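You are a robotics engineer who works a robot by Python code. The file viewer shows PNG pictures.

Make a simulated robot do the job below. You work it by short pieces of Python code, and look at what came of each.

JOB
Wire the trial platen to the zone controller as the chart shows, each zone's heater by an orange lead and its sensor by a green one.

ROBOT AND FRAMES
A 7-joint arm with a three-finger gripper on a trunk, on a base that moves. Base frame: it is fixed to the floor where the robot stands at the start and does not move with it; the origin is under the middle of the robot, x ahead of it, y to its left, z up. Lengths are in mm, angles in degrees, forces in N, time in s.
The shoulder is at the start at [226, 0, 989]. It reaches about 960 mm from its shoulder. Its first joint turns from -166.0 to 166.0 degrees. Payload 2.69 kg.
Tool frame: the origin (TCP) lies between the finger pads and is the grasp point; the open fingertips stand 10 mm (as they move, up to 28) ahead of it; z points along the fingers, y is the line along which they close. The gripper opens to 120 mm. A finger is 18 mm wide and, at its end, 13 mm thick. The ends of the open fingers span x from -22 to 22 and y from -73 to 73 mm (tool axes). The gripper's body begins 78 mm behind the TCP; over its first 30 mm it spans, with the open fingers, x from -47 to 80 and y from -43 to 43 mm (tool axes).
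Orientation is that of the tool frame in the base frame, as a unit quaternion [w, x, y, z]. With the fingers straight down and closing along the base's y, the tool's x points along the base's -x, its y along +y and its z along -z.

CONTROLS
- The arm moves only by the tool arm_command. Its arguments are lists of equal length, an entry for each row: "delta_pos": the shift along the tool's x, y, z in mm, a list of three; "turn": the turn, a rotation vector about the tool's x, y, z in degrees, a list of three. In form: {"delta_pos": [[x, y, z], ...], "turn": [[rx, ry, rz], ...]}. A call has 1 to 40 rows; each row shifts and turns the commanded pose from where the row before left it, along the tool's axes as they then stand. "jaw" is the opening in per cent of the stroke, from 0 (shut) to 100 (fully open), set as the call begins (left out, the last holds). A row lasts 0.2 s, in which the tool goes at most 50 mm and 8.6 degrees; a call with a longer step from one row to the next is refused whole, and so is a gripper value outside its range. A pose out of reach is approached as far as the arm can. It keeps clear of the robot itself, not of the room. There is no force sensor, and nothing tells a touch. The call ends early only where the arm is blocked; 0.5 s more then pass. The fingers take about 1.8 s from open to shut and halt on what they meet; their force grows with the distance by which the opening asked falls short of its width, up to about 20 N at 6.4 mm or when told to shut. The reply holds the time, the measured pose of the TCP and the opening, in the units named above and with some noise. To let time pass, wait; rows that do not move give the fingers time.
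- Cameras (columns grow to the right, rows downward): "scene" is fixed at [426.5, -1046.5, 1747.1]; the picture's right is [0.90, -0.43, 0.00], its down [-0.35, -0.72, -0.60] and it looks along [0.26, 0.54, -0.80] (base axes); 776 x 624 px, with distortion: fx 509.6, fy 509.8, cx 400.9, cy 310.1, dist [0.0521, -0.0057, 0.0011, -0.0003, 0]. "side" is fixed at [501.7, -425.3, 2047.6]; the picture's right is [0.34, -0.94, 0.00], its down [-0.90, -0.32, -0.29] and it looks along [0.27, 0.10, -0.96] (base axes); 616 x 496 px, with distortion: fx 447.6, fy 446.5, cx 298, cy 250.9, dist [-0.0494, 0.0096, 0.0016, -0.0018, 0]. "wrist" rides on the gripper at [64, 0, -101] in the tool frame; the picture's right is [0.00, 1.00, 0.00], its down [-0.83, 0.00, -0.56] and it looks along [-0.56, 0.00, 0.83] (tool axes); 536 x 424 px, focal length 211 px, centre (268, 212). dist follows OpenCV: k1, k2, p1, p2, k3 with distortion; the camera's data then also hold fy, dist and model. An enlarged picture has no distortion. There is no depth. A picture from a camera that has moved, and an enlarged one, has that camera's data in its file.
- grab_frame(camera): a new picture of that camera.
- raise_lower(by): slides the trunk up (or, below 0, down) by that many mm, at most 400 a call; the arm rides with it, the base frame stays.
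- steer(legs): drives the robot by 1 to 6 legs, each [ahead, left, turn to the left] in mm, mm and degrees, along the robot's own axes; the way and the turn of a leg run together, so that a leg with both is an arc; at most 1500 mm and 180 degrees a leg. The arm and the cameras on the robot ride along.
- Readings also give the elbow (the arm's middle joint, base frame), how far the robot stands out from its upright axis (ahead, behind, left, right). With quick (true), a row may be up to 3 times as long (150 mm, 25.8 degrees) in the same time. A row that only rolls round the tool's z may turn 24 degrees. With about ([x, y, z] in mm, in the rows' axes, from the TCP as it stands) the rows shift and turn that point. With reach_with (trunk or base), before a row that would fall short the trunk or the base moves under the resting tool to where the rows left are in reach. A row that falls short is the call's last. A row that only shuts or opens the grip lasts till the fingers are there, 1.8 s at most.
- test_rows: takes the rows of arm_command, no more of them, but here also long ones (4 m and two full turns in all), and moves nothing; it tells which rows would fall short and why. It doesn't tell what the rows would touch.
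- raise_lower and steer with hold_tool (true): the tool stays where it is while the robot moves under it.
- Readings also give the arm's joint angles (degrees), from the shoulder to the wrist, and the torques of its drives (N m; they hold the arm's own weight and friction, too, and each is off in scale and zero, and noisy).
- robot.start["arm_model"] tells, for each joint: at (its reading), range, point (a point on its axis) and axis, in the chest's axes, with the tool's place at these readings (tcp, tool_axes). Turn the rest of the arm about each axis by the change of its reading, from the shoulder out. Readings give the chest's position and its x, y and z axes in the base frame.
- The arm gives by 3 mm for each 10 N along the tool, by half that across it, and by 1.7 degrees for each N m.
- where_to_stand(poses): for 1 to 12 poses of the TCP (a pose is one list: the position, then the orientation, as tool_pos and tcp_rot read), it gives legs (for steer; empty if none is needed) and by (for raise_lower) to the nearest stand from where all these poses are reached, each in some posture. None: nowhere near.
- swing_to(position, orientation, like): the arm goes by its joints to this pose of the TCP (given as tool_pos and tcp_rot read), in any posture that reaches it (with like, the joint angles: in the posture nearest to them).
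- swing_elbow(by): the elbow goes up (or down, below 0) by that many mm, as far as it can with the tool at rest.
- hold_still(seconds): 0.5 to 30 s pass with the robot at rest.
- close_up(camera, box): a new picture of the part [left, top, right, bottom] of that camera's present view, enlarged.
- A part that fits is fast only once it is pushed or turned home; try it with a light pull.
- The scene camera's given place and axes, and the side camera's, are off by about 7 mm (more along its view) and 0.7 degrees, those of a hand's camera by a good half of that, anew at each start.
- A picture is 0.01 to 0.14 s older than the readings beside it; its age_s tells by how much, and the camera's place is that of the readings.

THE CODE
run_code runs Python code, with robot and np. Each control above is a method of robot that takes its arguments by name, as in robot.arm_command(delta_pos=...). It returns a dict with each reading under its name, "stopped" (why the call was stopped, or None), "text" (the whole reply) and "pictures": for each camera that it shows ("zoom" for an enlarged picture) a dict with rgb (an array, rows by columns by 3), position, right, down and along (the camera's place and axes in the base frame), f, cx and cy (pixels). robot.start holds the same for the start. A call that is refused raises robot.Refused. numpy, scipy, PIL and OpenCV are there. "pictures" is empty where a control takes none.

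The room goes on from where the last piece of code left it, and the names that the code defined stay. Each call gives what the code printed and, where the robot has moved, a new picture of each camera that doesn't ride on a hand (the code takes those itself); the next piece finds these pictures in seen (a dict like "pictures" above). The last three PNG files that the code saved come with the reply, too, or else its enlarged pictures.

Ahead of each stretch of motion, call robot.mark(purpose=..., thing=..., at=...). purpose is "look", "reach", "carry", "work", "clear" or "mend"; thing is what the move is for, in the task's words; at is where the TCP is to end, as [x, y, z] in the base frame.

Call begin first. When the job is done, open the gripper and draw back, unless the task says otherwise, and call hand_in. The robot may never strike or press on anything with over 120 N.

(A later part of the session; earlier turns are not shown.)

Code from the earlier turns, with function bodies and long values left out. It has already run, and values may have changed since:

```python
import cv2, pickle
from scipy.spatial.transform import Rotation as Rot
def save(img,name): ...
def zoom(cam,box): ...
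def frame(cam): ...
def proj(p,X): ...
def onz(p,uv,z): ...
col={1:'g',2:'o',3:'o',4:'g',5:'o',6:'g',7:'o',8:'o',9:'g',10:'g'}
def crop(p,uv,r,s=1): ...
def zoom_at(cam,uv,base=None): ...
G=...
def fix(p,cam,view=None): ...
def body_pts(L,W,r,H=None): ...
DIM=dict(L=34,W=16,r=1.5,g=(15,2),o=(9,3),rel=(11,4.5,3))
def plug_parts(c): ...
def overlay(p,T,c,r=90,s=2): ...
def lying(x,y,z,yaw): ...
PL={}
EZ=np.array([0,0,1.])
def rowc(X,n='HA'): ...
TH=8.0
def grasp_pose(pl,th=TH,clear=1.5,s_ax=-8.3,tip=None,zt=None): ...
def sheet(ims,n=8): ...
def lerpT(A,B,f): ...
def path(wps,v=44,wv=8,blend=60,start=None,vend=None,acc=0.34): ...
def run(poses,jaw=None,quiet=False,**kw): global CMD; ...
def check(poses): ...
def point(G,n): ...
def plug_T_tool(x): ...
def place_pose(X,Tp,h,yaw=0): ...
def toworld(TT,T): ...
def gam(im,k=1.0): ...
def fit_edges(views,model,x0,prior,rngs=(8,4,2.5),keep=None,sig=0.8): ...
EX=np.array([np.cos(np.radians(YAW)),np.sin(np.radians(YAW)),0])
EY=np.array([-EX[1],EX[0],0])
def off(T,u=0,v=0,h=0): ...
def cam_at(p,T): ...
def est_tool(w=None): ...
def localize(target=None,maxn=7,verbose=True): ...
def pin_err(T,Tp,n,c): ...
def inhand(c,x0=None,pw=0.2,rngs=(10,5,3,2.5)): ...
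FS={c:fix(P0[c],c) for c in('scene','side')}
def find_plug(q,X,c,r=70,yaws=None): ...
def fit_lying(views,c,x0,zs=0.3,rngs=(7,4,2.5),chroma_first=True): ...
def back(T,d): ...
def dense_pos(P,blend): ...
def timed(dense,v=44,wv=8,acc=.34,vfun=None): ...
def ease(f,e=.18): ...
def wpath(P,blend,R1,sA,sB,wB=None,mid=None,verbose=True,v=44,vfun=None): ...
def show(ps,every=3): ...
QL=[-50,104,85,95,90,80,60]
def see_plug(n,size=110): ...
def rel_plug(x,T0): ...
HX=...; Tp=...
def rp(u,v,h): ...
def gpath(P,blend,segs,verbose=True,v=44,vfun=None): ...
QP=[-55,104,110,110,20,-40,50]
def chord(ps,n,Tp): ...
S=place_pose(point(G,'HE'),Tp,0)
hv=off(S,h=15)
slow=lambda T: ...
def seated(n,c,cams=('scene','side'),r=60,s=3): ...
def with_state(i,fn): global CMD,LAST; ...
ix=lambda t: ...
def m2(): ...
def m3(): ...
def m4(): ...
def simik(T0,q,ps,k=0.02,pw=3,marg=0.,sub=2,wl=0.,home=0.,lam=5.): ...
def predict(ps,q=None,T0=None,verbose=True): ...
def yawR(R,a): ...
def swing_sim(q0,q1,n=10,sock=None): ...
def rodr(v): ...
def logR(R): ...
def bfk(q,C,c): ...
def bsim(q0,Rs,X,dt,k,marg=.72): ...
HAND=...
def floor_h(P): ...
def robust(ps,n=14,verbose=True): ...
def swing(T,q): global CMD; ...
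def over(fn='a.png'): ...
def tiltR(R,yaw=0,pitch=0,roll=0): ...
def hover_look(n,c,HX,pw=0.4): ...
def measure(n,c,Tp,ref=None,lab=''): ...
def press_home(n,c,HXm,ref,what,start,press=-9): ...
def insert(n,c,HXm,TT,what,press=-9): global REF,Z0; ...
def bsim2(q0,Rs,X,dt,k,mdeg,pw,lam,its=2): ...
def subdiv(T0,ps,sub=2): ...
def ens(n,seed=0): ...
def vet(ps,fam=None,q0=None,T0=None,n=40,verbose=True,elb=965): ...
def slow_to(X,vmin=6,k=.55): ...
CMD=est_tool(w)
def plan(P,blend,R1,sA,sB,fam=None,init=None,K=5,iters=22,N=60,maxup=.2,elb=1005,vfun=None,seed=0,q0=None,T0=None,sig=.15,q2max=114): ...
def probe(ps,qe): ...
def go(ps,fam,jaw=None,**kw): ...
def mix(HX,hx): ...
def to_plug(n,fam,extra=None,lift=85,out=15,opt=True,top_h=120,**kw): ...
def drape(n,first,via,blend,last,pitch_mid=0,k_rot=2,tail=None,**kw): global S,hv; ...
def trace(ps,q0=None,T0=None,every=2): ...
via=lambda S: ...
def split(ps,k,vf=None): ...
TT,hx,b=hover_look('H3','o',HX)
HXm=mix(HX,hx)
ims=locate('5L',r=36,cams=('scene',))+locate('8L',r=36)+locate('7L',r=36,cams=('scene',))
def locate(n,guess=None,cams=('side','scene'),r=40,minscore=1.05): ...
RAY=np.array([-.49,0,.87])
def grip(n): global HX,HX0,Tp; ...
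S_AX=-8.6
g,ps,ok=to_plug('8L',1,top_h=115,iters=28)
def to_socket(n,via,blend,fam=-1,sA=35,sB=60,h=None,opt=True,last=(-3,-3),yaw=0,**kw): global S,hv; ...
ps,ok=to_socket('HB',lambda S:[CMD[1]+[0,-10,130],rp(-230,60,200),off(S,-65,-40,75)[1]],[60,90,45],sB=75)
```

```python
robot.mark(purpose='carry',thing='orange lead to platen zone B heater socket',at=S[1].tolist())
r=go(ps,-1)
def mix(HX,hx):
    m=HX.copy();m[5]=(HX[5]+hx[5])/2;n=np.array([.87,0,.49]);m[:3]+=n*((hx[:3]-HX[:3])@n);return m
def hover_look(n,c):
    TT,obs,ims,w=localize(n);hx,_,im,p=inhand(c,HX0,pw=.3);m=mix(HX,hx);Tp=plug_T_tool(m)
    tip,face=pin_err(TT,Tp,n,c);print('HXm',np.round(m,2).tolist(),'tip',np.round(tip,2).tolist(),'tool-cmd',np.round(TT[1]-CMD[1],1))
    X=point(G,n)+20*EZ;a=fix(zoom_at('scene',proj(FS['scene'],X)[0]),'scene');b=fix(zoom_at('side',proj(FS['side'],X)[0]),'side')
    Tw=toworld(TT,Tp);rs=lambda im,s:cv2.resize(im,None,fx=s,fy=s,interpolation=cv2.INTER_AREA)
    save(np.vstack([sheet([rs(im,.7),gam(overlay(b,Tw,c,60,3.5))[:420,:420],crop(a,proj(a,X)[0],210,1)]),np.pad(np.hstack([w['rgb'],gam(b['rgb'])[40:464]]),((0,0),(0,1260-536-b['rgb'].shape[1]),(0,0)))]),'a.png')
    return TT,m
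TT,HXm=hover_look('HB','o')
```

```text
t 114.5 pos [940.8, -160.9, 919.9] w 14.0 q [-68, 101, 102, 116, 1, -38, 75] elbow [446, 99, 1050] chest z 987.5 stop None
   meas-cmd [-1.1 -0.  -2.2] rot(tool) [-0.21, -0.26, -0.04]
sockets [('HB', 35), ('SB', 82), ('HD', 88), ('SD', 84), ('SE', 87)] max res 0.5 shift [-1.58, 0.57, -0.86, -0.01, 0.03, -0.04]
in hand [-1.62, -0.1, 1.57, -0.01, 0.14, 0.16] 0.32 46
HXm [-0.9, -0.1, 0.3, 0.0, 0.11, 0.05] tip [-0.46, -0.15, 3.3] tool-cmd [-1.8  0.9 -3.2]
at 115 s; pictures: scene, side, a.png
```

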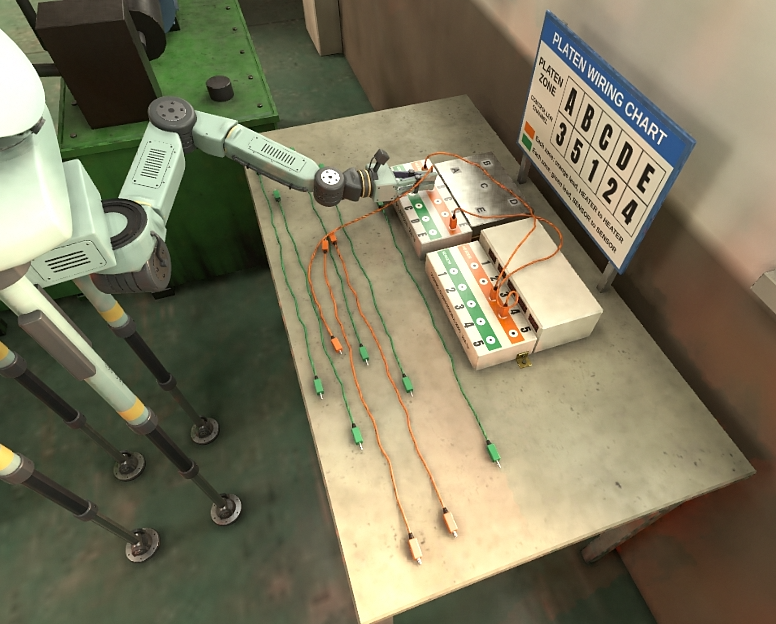

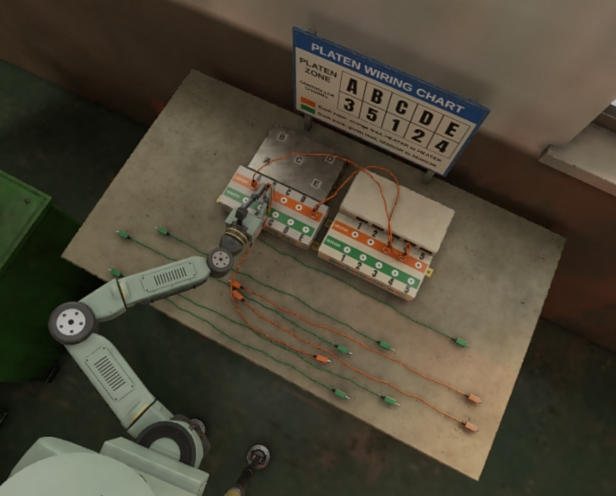

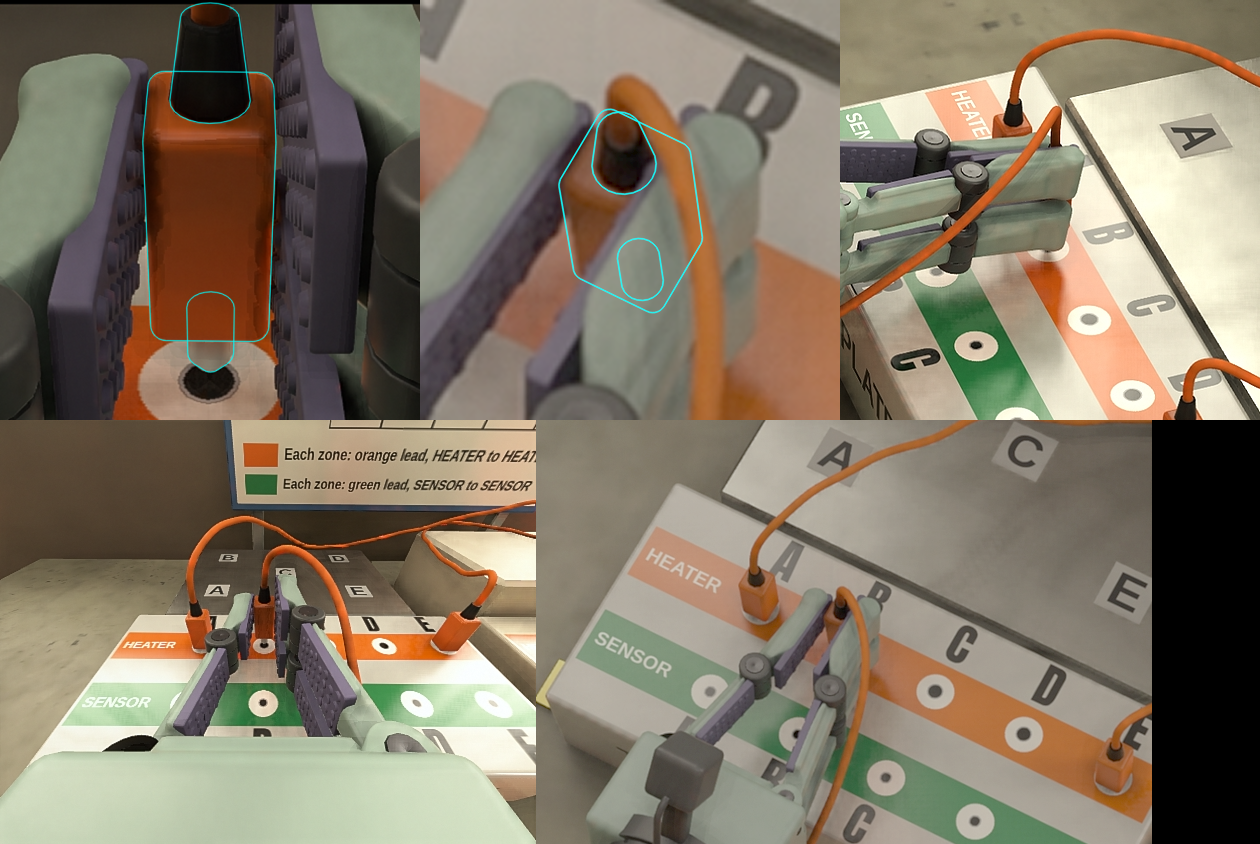

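```python
ok=insert('HB','o',HXm,TT,'orange plug in heater socket B')
ims=locate('8R',r=50)
a=zoom_at('scene',(328,250));b=zoom_at('side',(240,295));save(sheet(ims),'b.png');save(sheet([a['rgb'],gam(b['rgb'])]),'c.png')
```

```text
entered tip [-0.02, -0.07, -3.4] face [-0.04, -0.1, 6.6] n 4 F [-5.   0.9  5.7]
in hand [-1.27, -0.1, 0.8, -0.03, 0.12, 0.47] 0.26 49
pressed tip [0.2, -0.08, -9.89] face [0.08, -0.09, 0.11] n 6 F [-1.   2.1 12.7]
pulled tip [-0.07, 0.04, -9.36] face [0.03, 0.02, 0.64] n 5 F [-3.9  0.6 -4.5]
HOLDS
8R scores [1.44, 1.32] [580.9, -456.8, 824.6, 270.3] row [-340.9 -391.4] moved [ 2.3 14.1] 0.3 148
at 118 s; pictures: scene, side, b.png, c.png
```

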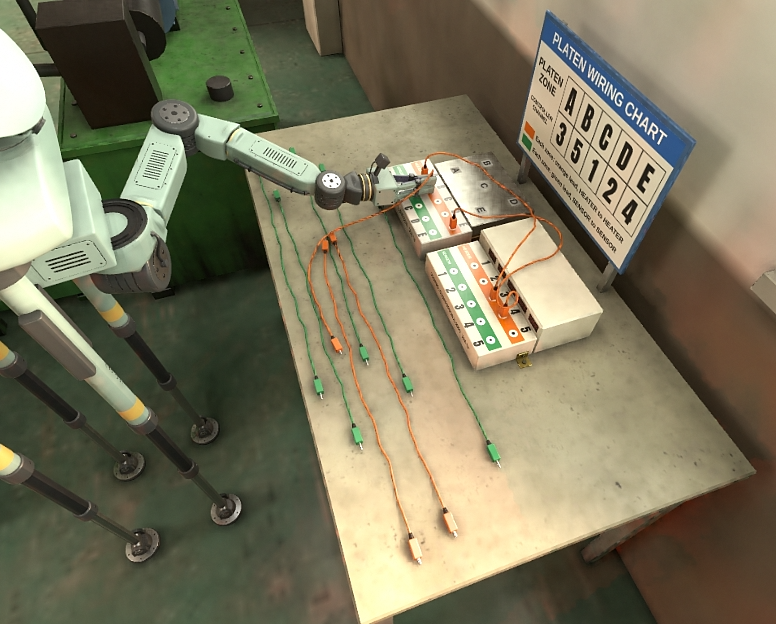

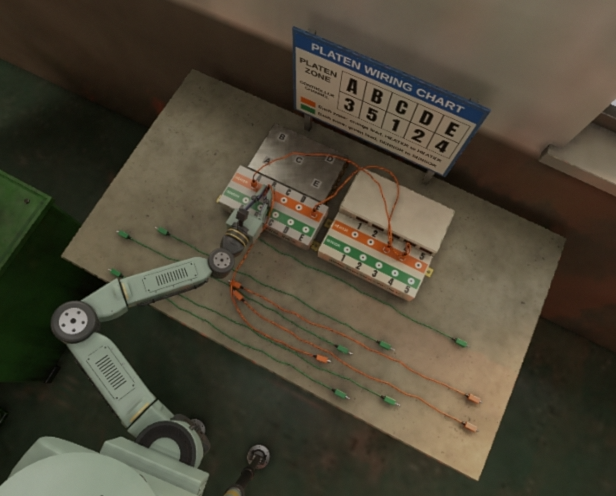

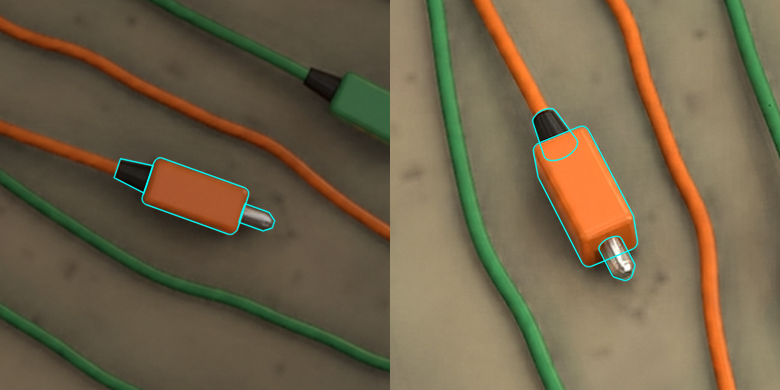

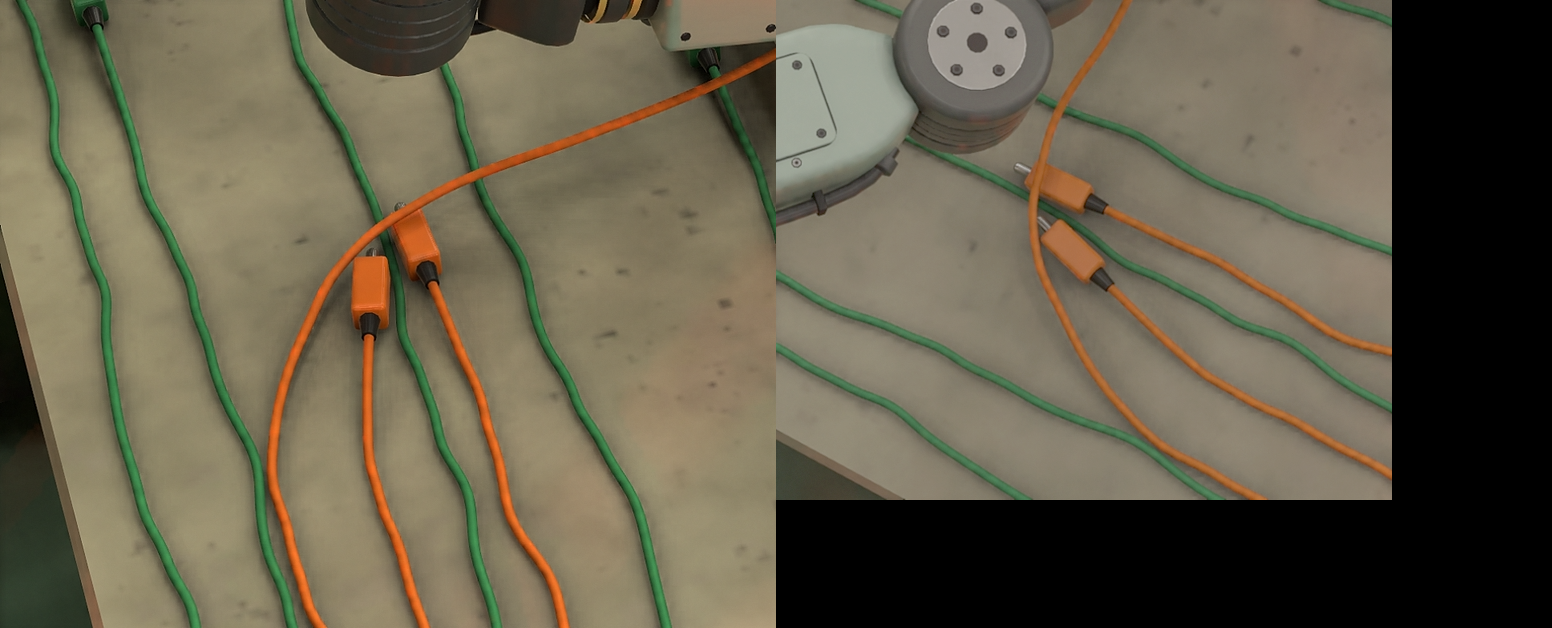

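```python
CLEAR=2.1
def seat_fit(n,cams=('scene',)):
    """height of a standing plug's face above the panel, from the fixed cameras"""
    c='o' if n[0]=='H' else 'g';X=point(G,n)+15*EZ;vs=[fix(zoom_at(cam,proj(FS[cam],X)[0]),cam) for cam in cams];B=body_pts(29.9,13.9,1.85)
    def Tx(x):
        f=Rot.from_euler('z',x[1],degrees=True).apply(EX);return np.stack([-EZ,np.cross(-f,-EZ),-f],1),X+x[0]*EZ+x[2]*EX+x[3]*EY
    def model(x):
        T=Tx(x);f=lambda P:P@T[0].T+T[1];return [(f(B),[f(plug_parts(c)[2])])]*len(vs)
    x,e,k,_=fit_edges(vs,model,np.zeros(4),lambda x:x/[3,4,.2,.2],rngs=(6,3,2.5));print(n,'gap',round(x[0],2),'yaw',round(x[1],1),round(e,2),k)
    return [overlay(v,Tx(x),c,70,2.5) for v in vs]
g,ps,ok=to_plug('8R',-1,opt=False,clear=CLEAR);print(check(ps));trace(ps,every=4)
if not check(ps).startswith('every'): raise SystemExit
robot.mark(purpose='reach',thing='orange lead for zone B, controller end',at=g[1].tolist())
r=go(ps,-1,jaw=22.5);grip('8R')
save(sheet(sum([seat_fit(n) for n in('HA','HB','HE','H3','H4')],[])),'b.png')
```

```text
26 rows; elbow min 1038, end 1039..1084; fam -1.00; err 1.3/1.3; step 15/15; margin 0 j2; hand clr 13 wrist 110; end [-33, 99, 78, 128, -104, -86, -8] OK
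every row is in reach
0 [-23. -49.  33.] [-67, 99, 103, 115, 3, -39, 75] 1038
4 [-113.  -72.  112.] [-78, 114, 91, 132, -20, -47, 74] 1135
8 [-178. -148.  131.] [-67, 117, 72, 135, -63, -78, 68] 1160
12 [-242. -230.  116.] [-48, 113, 65, 127, -89, -101, 43] 1143
16 [-306. -312.  101.] [-38, 111, 64, 121, -110, -101, 14] 1133
20 [-343. -374.   13.] [-34, 102, 73, 127, -109, -88, -6] 1072
24 [-343. -379.  -23.] [-33, 99, 77, 128, -104, -86, -8] 1053
t 123.8 pos [578.1, -444.8, 851.3] w 22.4 q [-32, 98, 77, 128, -103, -88, -8] elbow [595, -54, 1041] chest z 986.5 stop None
   meas-cmd [-2.7 -0.2  1.1] rot(tool) [0.18, 0.05, -0.04]
8R seen [579.5, -457.1, 825.8, 270.7] vs fixed [-1.4, -0.2, 1.2, 0.4] 0.32 251 tool-cmd [-2.4 -0.3  1.2]
rel [-0.26, 1.03, 0.66, -0.18, -0.08, -0.33]
t 124.6 pos [579.4, -445.8, 851.3] w 14.1 q [-32, 97, 77, 128, -103, -88, -8] elbow [594, -56, 1040] chest z 985.9 stop None
   meas-cmd [-1.4 -1.2  1.1] rot(tool) [0.1, -0.03, -0.04]
in hand [-1.22, -0.1, 0.99, -0.0, -0.09, -0.0] 0.07 50
HX [-0.98, -0.1, 0.55, -0.0, -0.09, -0.0]
HA gap 0.77 yaw 0.1 0.31 82
HB gap 0.25 yaw -0.3 0.29 85
HE gap 0.22 yaw -0.9 0.12 88
H3 gap -0.01 yaw 0.1 0.36 90
H4 gap 0.19 yaw 0.6 0.22 88
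at 125 s; pictures: scene, side, a.png, b.png
```

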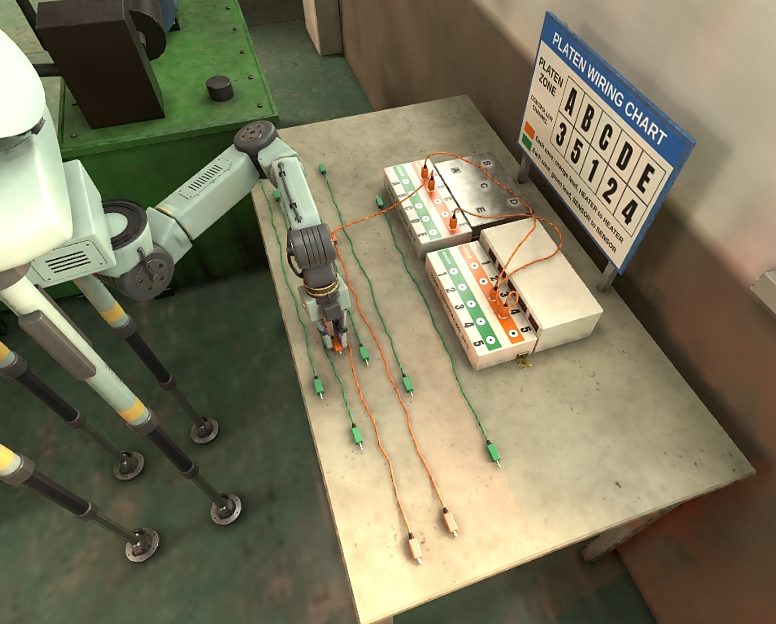

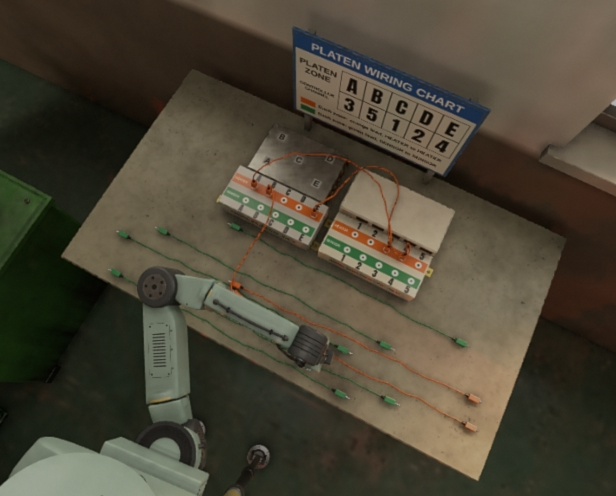

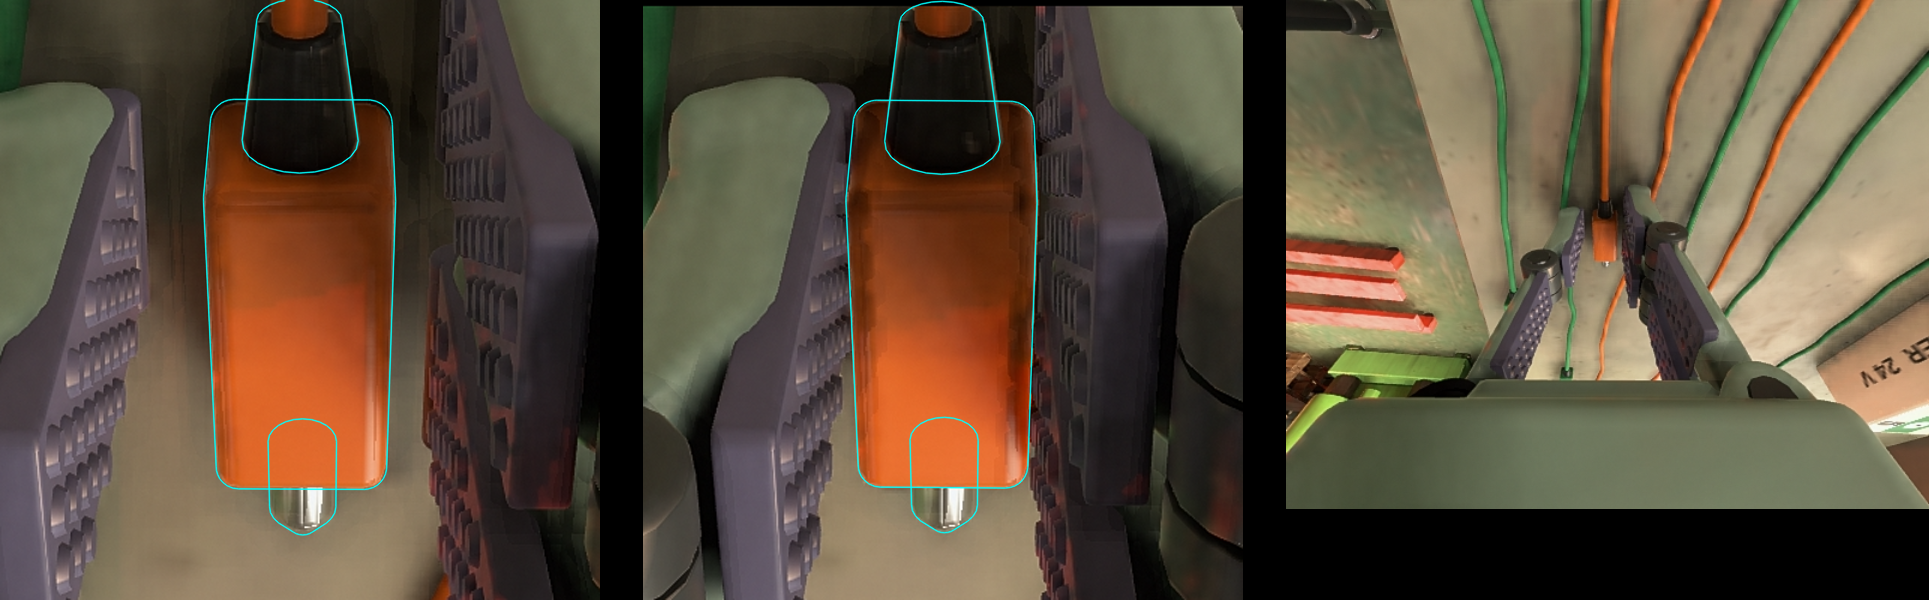

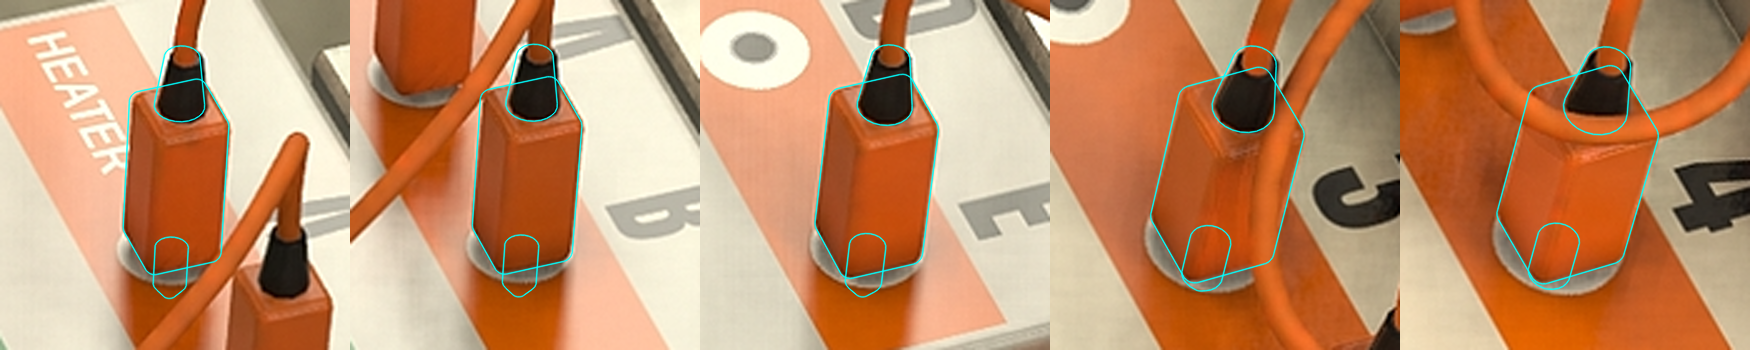

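```python
def drape(n,first,via,blend,last=(4,0,24),sB=95,seed=0,init=None):
    global S,hv
    S=off(place_pose(point(G,n),plug_T_tool(HX),0),1.5,-.7,2.3);hv=off(S,h=14.5)
    P=list(via(S))+[off(S,*last)[1],hv[1]];vf=slow_to(hv[1],7,.55)
    init=init or [[-18,-29,7],[-42,-40,16],[-49,-47,-7],[-55,-27,-10],[-45,-22,-15],[-38,-7,3],[-33,-11,4]]
    ps=plan(P,blend,S[0],35,sB,-1,init=init,K=7,vfun=vf,iters=30,N=80,elb=1000,maxup=.25,q2max=116,sig=.15,seed=seed)
    ok,_=vet(ps,-1,elb=955);print(check(ps),'chord',round(chord(ps,first,Tp)));return ps,vf
via=lambda S:[CMD[1]+[0,0,200],rp(-130,-350,470),rp(140,-310,505),rp(160,-430,260),off(S,105,10,75)[1]]
ps,vf=drape('H5','HB',via,[90,130,100,90,60,8]);trace(ps,every=3)
```

```text
plan cost 53.5 -> 22.0 offsets [[-21, -16, 3], [-41, -21, 9], [-56, -28, 1], [-63, -20, 2], [-61, -23, -1], [-53, -21, 7], [-44, -20, -7]]
41 rows; elbow min 972, end 972..1080; fam -1.00; err 0.9/1.1; step 9/9; margin 6 j2; hand clr 1 wrist 119; end [-2, 99, 103, 97, -14, -84, 77] OK
every row is in reach chord 531
0 [-343. -379.  -13.] [-33, 98, 75, 128, -105, -89, -8] 1047
3 [-342. -379.  102.] [-32, 106, 61, 122, -114, -96, -6] 1101
6 [-306. -374.  221.] [-35, 111, 47, 117, -106, -97, 2] 1139
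9 [-233. -364.  326.] [-35, 113, 43, 109, -91, -93, 9] 1152
12 [-153. -353.  422.] [-33, 112, 42, 100, -72, -82, 24] 1146
15 [ -40. -337.  479.] [-22, 115, 46, 75, -66, -74, 43] 1158
18 [  87. -321.  492.] [-9, 115, 54, 50, -53, -57, 63] 1157
21 [ 149. -361.  401.] [2, 111, 69, 43, -30, -56, 57] 1125
24 [ 154. -410.  301.] [-4, 101, 80, 62, -6, -49, 45] 1058
27 [ 142. -442.  235.] [-5, 101, 89, 67, -7, -51, 59] 1056
30 [ 114. -473.  170.] [-3, 104, 97, 72, -18, -59, 78] 1068
33 [  37. -508.   83.] [-1, 102, 102, 86, -18, -74, 81] 1054
36 [ -12. -513.   58.] [-2, 101, 103, 95, -16, -82, 78] 1045
39 [ -23. -514.   46.] [-2, 100, 103, 97, -15, -84, 77] 1038
at 125 s; pictures: scene, side
```

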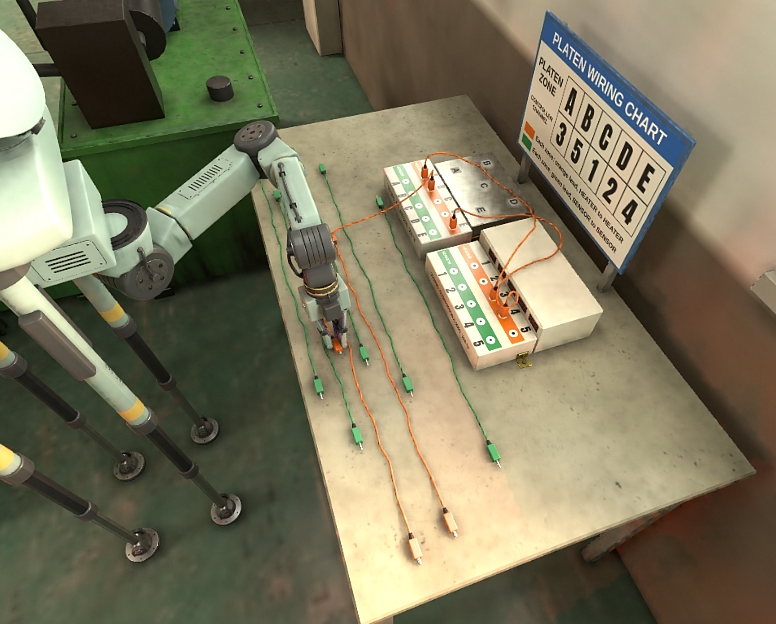

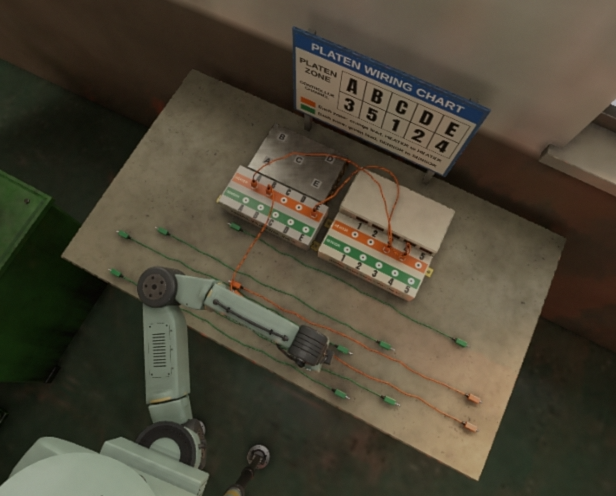

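```python
def plug_clear(ps,c,skip=6):
    Rs,X=subdiv(CMD,ps,4);Tp=plug_T_tool(HX);pl=DIM[c][0]
    pts=np.array([[15+pl,0,0],[15,7,7],[15,-7,7],[15,7,-7],[15,-7,-7]],float)@Tp[0].T+Tp[1]
    P=np.einsum('sij,pj->spi',Rs,pts)+X[:,None];cl=floor_h(P).min(1);far=np.linalg.norm(X-X[-1],axis=1)>20;far&=np.linalg.norm(X-X[0],axis=1)>50
    hc=floor_h(np.einsum('sij,pj->spi',Rs,HAND)+X[:,None]);i,j=np.unravel_index(hc.argmin(),hc.shape)
    print('plug clearance',round(cl[far].min()),'at',np.round(rowc(X[far][cl[far].argmin()])),'| hand',round(hc.min()),HAND[j],np.round(rowc(X[i])));return cl[far].min()
via=lambda S:[CMD[1]+[0,0,200],rp(-130,-350,470),rp(140,-310,505),rp(160,-440,270),off(S,95,0,95)[1],off(S,8,-3,55)[1]]
ps,vf=drape('H5','HB',via,[90,130,100,90,60,25,8],last=(1,0,24),sB=125,init=[[-21,-16,3],[-41,-21,9],[-56,-28,1],[-63,-20,2],[-61,-23,-1],[-53,-21,7],[-44,-20,-7]]);cl=plug_clear(ps,'o');show(ps[-16:],2)
```

```text
plan cost 22.7 -> 21.0 offsets [[-17, -21, 2], [-33, -28, 1], [-44, -36, -4], [-51, -39, -3], [-48, -41, -9], [-41, -37, -11], [-30, -19, -24]]
39 rows; elbow min 975, end 975..1086; fam -1.00; err 0.7/0.9; step 9/9; margin 7 j2; hand clr 35 wrist 119; end [-2, 100, 104, 97, -15, -84, 76] OK
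every row is in reach chord 540
plug clearance 26 at [ -20. -515.   66.] | hand 35 [ 22.  33. -20.] [-343. -379.  -24.]
0 [ 154. -406.  331.] z [0.89, -0.41, 0.2] x [0.12, 0.63, 0.77]
2 [ 148. -437.  274.] z [0.91, -0.42, 0.08] x [0.11, 0.41, 0.91]
4 [ 130. -464.  223.] z [0.96, -0.29, -0.04] x [0.1, 0.19, 0.98]
6 [  90. -497.  158.] z [0.98, -0.16, -0.13] x [0.13, 0.01, 0.99]
8 [  26. -515.  104.] z [0.98, -0.14, -0.14] x [0.14, -0.02, 0.99]
10 [ -17. -516.   75.] z [0.98, -0.14, -0.14] x [0.14, -0.02, 0.99]
12 [ -22. -514.   56.] z [0.98, -0.14, -0.14] x [0.14, -0.02, 0.99]
14 [ -24. -514.   46.] z [0.98, -0.14, -0.14] x [0.14, -0.02, 0.99]
15 [ -24. -514.   45.] z [0.98, -0.14, -0.14] x [0.14, -0.02, 0.99]
at 125 s; pictures: scene, side
```

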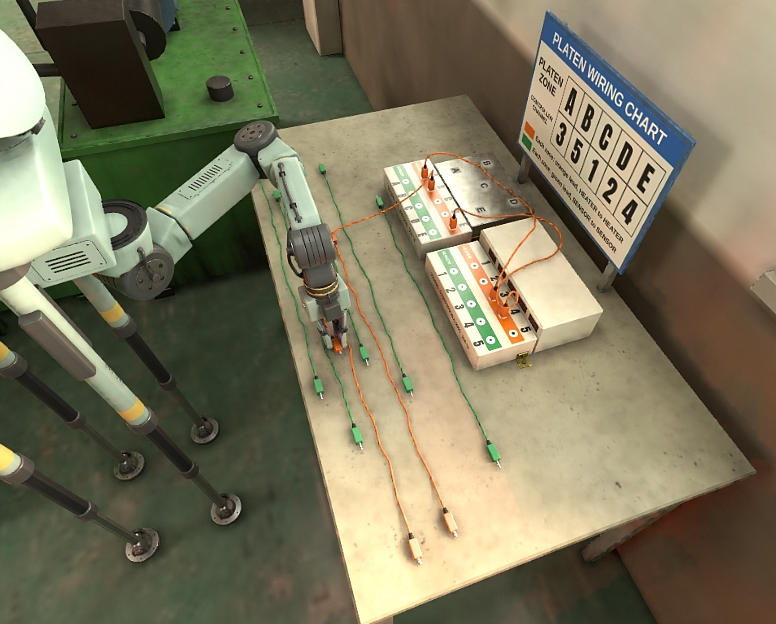

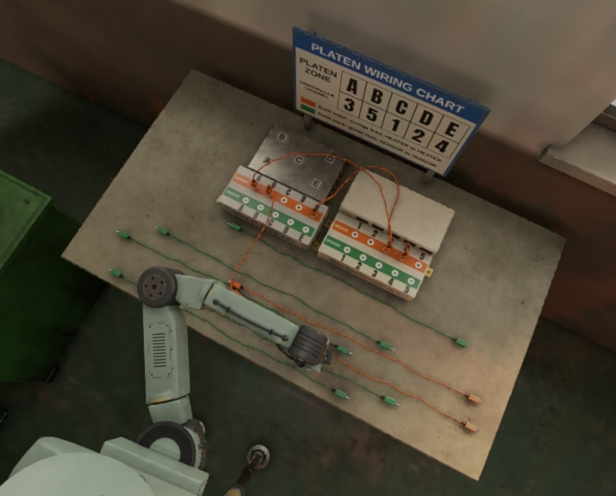

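```python
robot.mark(purpose='carry',thing='orange lead to controller channel 5 heater socket, laid behind the sockets',at=S[1].tolist())
r=go(ps+[hv],-1,elb=955);TT,HXm=hover_look('H5','o');over('b.png')
```

```text
t 132.9 pos [876.7, -621.9, 921.2] w 14.3 q [-1, 104, 108, 97, -18, -83, 72] elbow [626, -247, 1062] chest z 988.0 stop None
   meas-cmd [-1.5 -0.5 -1.1] rot(tool) [0.28, -0.21, -0.01]
sockets [('H5', 77), ('S5', 90), ('S3', 90), ('H2', 84), ('S2', 84), ('H1', 88)] max res 0.6 shift [-0.98, -0.08, -1.14, -0.01, 0.05, -0.06]
in hand [-1.64, -0.1, 1.73, 0.03, -0.05, -0.49] 0.17 44
HXm [-0.98, -0.1, 0.55, -0.0, -0.09, -0.25] tip [-0.36, -1.3, 4.47] tool-cmd [-1.8 -0.3 -2.3]
at 133 s; pictures: scene, side, a.png, b.png
```

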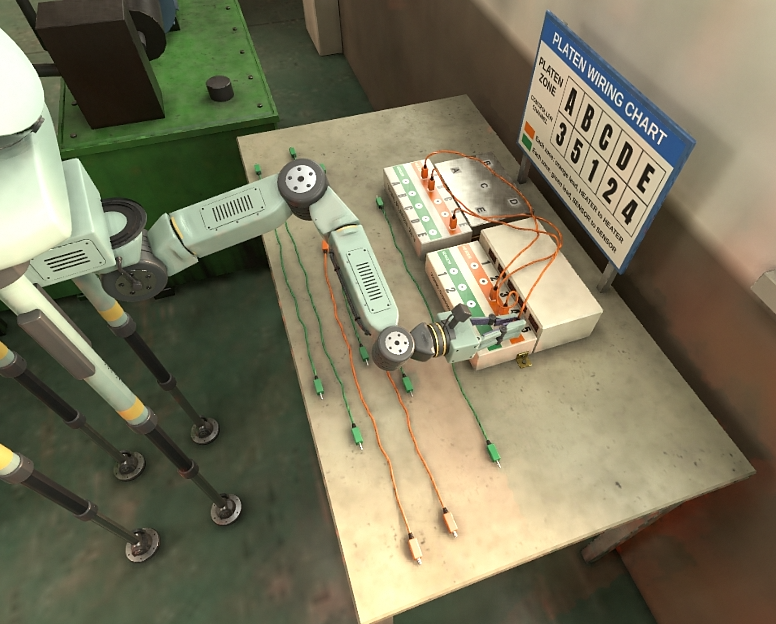

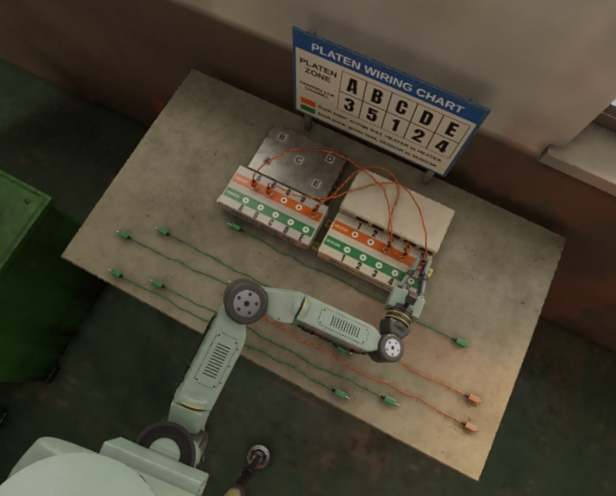

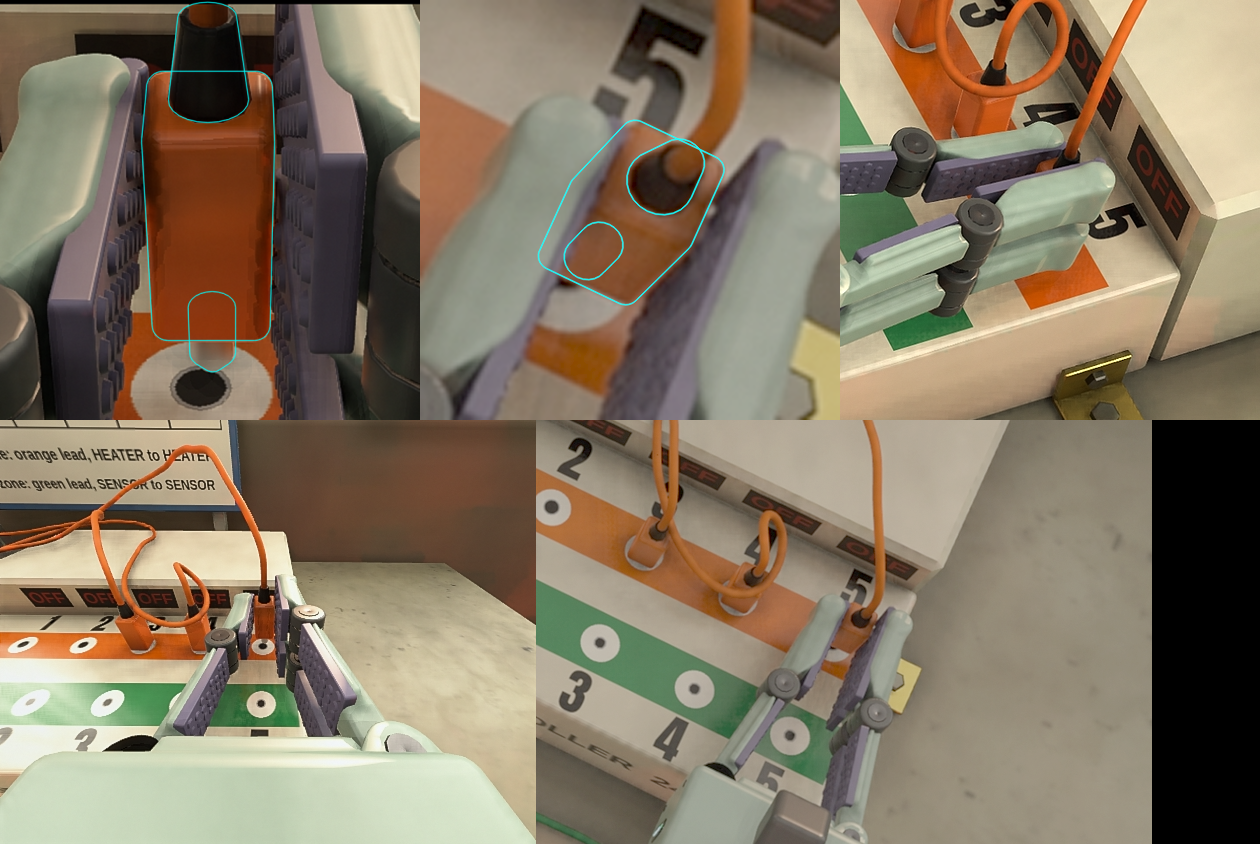

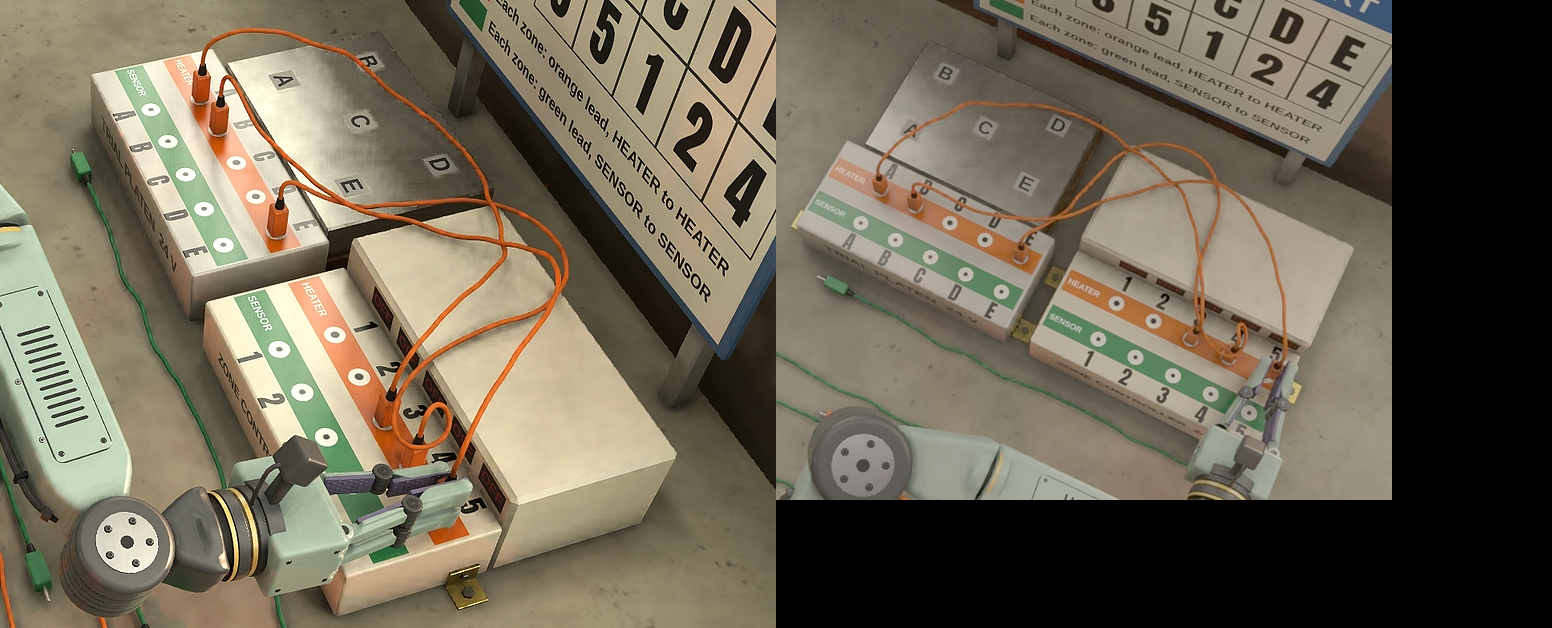

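```python
ok=insert('H5','o',HXm,TT,'orange plug in heater socket 5')
a=zoom_at('scene',(328,250));b=zoom_at('side',(240,295));save(sheet([a['rgb'],gam(b['rgb'])]),'c.png')
```

```text
entered tip [0.21, -0.04, -2.93] face [0.18, 0.02, 7.07] n 5 F [-0.2  0.9  3.8]
in hand [-1.12, -0.1, 0.51, -0.03, -0.09, 0.2] 0.22 49
pressed tip [0.36, 0.01, -10.07] face [0.23, 0.06, -0.07] n 5 F [-0.9  1.8 12.2]
pulled tip [0.19, -0.05, -9.6] face [0.2, -0.0, 0.4] n 5 F [ 4.6 -1.7 -2.4]
HOLDS
at 136 s; pictures: scene, side, c.png
```

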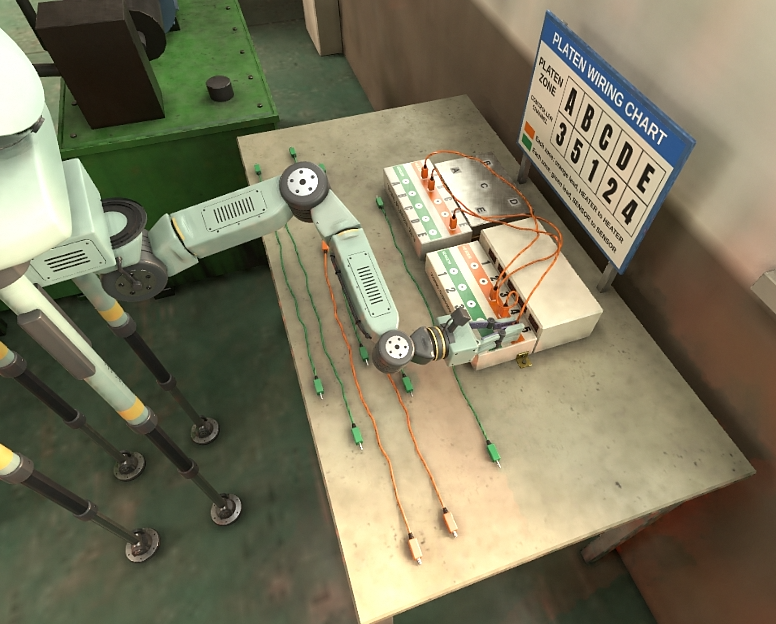

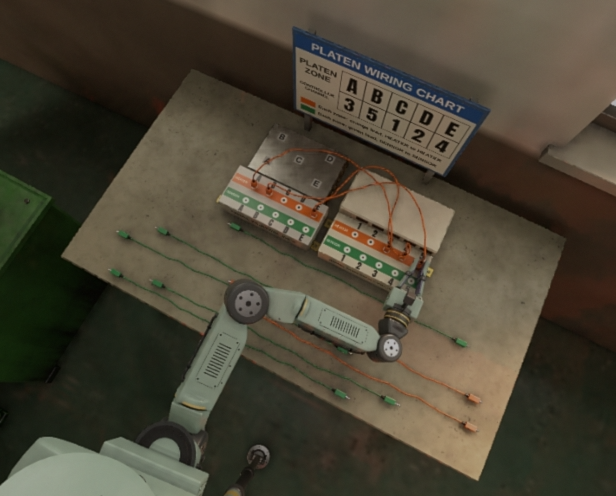

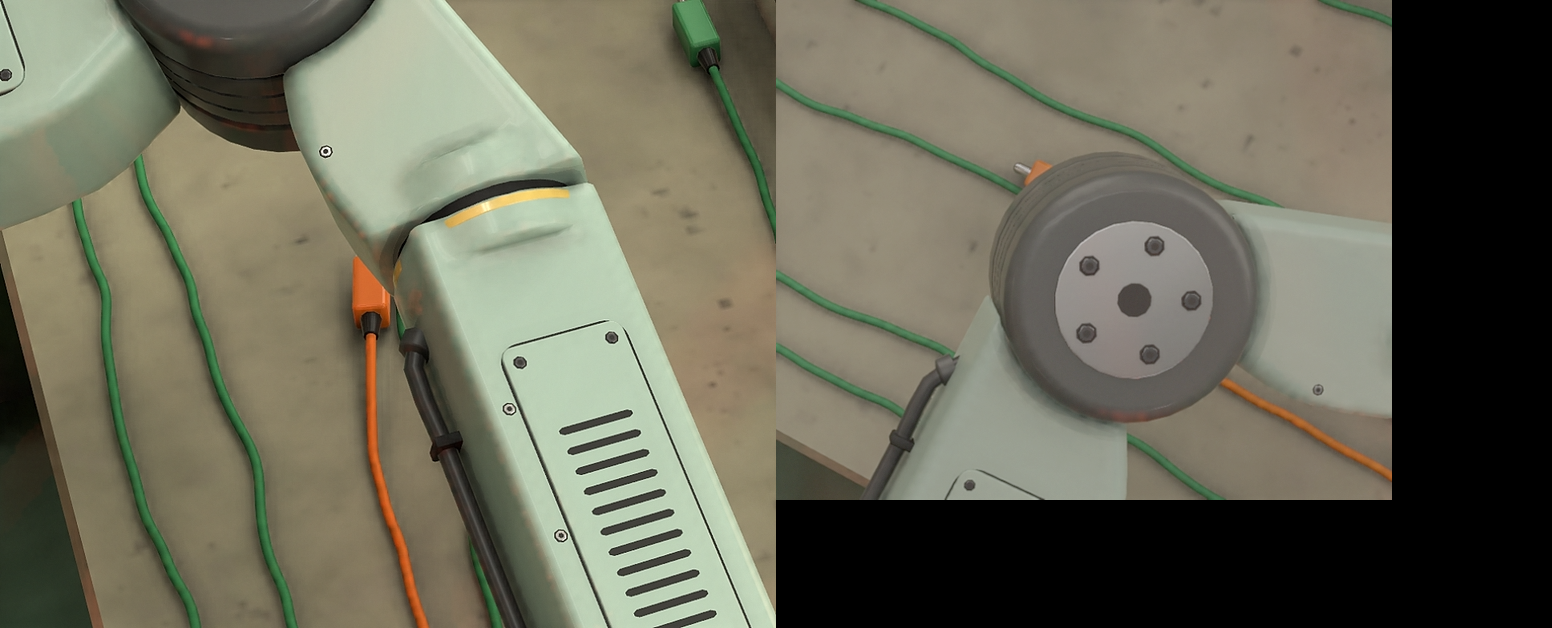

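```python
qb=fix(b,'side');qa=fix(a,'scene');zp=G['zp'][0]
for n,ctr,tip,rel,sc_ in(('7L',(1071,250),(1040,219),(1110,288),(372,292)),('5L',(1061,188),(1015,165),(1105,210),(417,240))):
    f=lambda uv:onz(qb,(uv[0]-776,uv[1]),zp);d=f(tip)-f(rel);PL[n]=np.r_[f(ctr),np.degrees(np.arctan2(d[1],d[0]))];print(n,PL[n],onz(qa,sc_,zp))
cab6=np.array([onz(qa,uv,zp-5) for uv in[(345,130),(365,185),(385,225),(397,270),(401,310),(404,345),(420,385),(437,430)]])
def local(n,P):
    R,t=lying(*PL[n]);return np.round((np.atleast_2d(P)-t)@R)[:,:2]
for n,o in(('7L','5L'),('5L','7L')):
    R,t=lying(*PL[o]);print(n,'cable 6 (along, left):',local(n,cab6).astype(int).tolist());print('   other plug corners',local(n,np.array([[15,7,0],[15,-7,0],[-15,7,0],[-15,-7,0],[25,0,0],[-25,0,0]])@R.T+t).astype(int).tolist())
```

```text
7L [ 666.2 -179.3  824.6   65.8] [ 666.4 -180.5  824.6]
5L [ 692.4 -163.6  824.6   83.1] [ 694.1 -161.3  824.6]
7L cable 6 (along, left): [[100, 16], [66, 6], [42, -4], [16, -10], [-7, -12], [-26, -14], [-48, -21], [-72, -29]]
   other plug corners [[37, -6], [41, -20], [9, -15], [13, -29], [49, -10], [1, -25]]
5L cable 6 (along, left): [[81, 9], [46, 10], [20, 8], [-6, 10], [-29, 14], [-48, 18], [-71, 18], [-96, 18]]
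   other plug corners [[-2, 26], [-6, 13], [-31, 35], [-35, 22], [5, 17], [-43, 32]]
at 136 s; pictures: none, as the robot has not moved
```

```python
def to_plug(n,fam,extra=None,lift=85,out=15,opt=True,top_h=120,stop=0,th=TH,clear=None,**kw):
    global WANT,GP
    GP=dict(th=th,s_ax=S_AX,clear=clear or CLEAR);g=grasp_pose(PL[n],**GP);WANT=rel_plug(PL[n],g);e=back(g,stop)
    A=off(back(CMD,62),h=16)[1];top=back(g,top_h)[1];d=top-A;d[2]=0;L=np.linalg.norm(d)
    B=A+d*min(.3,45/L)-out*EX;B[2]=max(top[2],A[2]+lift)
    P=[A,B]+list(extra or [])+[top,e[1]];bl=[28,60]+[80]*len(extra or [])+[65];vf=slow_to(e[1]);sB=55-stop
    f0=np.sign(LAST['joint angles'][5])
    ps=gpath(P,bl,[(48,-sB,g[0],QL if (fam>0 and f0<0) else None)],vfun=vf,verbose=False)
    ok,_=vet(ps,fam)
    if opt or not ok or not check(ps).startswith('every'):
        ps=plan(P,bl,g[0],48,sB,fam,init=ps,vfun=vf,**kw);ok,_=vet(ps,fam)
    return g,[CMD]+ps+[e],ok
def grip(n):
    global HX,Tp,HX0
    c=col[int(n[:-1])];x,T0,im,w=see_plug(n,90);hx=rel_plug(x,T0);d=hx-WANT;print('rel',np.round(hx,2).tolist(),'vs wanted',np.round(d,1))
    if not(abs(d[1])<2.8 and -1.3<d[0]<1.7 and -2<d[2]<1.1 and abs(d[5])<5):
        if abs(d[1])>6 or abs(d[0])>8 or abs(d[2])>6 or abs(d[5])>14: save(sheet([im,w['rgb']]),'a.png');raise RuntimeError('plug not where expected')
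        Rn=yawR(CMD[0],-d[5]) if abs(d[5])>3 else CMD[0];print('correct')
        T=(Rn,CMD[1]+CMD[0]@d[:3]);run([lerpT(CMD,T,.7),T,T],quiet=True)
        x,T0,im,w=see_plug(n,90);hx=rel_plug(x,T0);print('rel',np.round(hx,2).tolist())
    r=run([CMD],jaw=0)
    HX0,Tp,im2,p=inhand(c,[hx[0]-1,-.1,hx[2]+.5,0,hx[4],0]);save(sheet([im,im2,cv2.resize(w['rgb'],None,fx=1.2,fy=1.2)]),'a.png')
    HX=HX0.copy();dz=np.clip(((hx[2]+.05)+(HX0[2]-.7))/2,HX0[2]-1.3,HX0[2]+.2)-HX0[2];HX[:3]+=RAY*dz/.87;Tp=plug_T_tool(HX);print('HX',np.round(HX,2).tolist())
    if not 12.5<r['gripper_width']<15.5: raise RuntimeError('odd width')
def look_above(n,wide=False):
    c=col[int(n[:-1])];w=frame('wrist');T0=est_tool(w);gq=proj(cam_at(w,T0),PL[n][:3])[0];p=zoom('wrist',[gq[0]-60,gq[1]-47,gq[0]+60,gq[1]+48]);q=cam_at(p,T0)
    x,e,k=fit_lying([q],c,PL[n],zs=.35,rngs=(10,5,2.5));print(n,np.round(x,1),'vs before',np.round(x-PL[n],1),round(e,2),k,'tool-cmd',np.round(T0[1]-CMD[1],1))
    save(sheet([overlay(q,lying(*x),c,200,1.5),cv2.resize(w['rgb'],None,fx=1.4,fy=1.4)]),'a.png');return x,T0
def down_to(n,x,T0):
    """final descent to a plug that was seen at x with the tool at T0"""
    global WANT
    PL[n]=x.copy();g=grasp_pose(x,**GP);WANT=rel_plug(x,g);g=(g[0],g[1]-(T0[1]-CMD[1])*.8)
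    return run(path([back(g,12),g],v=9,blend=5)+[g],quiet=True)
g,ps,ok=to_plug('7L',1,stop=20,th=5,clear=4.0,iters=28);print(check(ps));trace(ps,every=4)
robot.mark(purpose='reach',thing='orange lead for zone C, platen end',at=g[1].tolist())
r=go(ps,1,jaw=21);x,T0=look_above('7L')
```

```text
30 rows; elbow min 1023, end 1083..1146; fam 1.00; err 1.6/1.8; step 14/14; margin 0 j2; hand clr 25 wrist 109; end [-67, 110, 80, 125, 73, 89, 55] OK
plan cost 24.6 -> 16.4 offsets [[-24, -20, -13], [-41, -17, -25], [-37, -5, -23], [-31, 13, -15], [-26, 16, -7]]
31 rows; elbow min 997, end 1083..1112; fam 1.00; err 1.5/2.1; step 15/18; margin 9 j2; hand clr 25 wrist 109; end [-67, 106, 79, 125, 74, 93, 54] OK
every row is in reach
0 [ -24. -513.   32.] [-1, 103, 109, 97, -17, -82, 71] 1058
4 [-106. -490.  106.] [-13, 109, 102, 119, -11, -86, 69] 1099
8 [-147. -424.  135.] [-42, 105, 101, 131, 28, -51, 57] 1077
12 [-190. -340.  123.] [-66, 96, 86, 129, 54, 7, 41] 1030
16 [-225. -271.  113.] [-67, 100, 75, 116, 42, 53, 47] 1063
20 [-271. -182.  101.] [-67, 108, 73, 109, 43, 83, 59] 1108
24 [-297. -128.   62.] [-68, 114, 73, 119, 62, 92, 58] 1145
28 [-298. -118.    3.] [-67, 108, 78, 124, 73, 93, 54] 1105
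32 [-298. -117.   -7.] [-66, 105, 78, 125, 75, 94, 54] 1090
t 143.0 pos [660.6, -191.1, 870.2] w 21.3 q [-67, 109, 80, 125, 73, 90, 54] elbow [442, 84, 1112] chest z 987.4 stop None
   meas-cmd [-0.4 -0.3 -0.9] rot(tool) [-0.39, 0.11, -0.09]
7L [ 666.  -179.5  825.6   67.7] vs before [-0.1 -0.2  1.   1.9] 0.29 177 tool-cmd [ 0.2  0.1 -1.1]
at 143 s; pictures: scene, side, a.png
```

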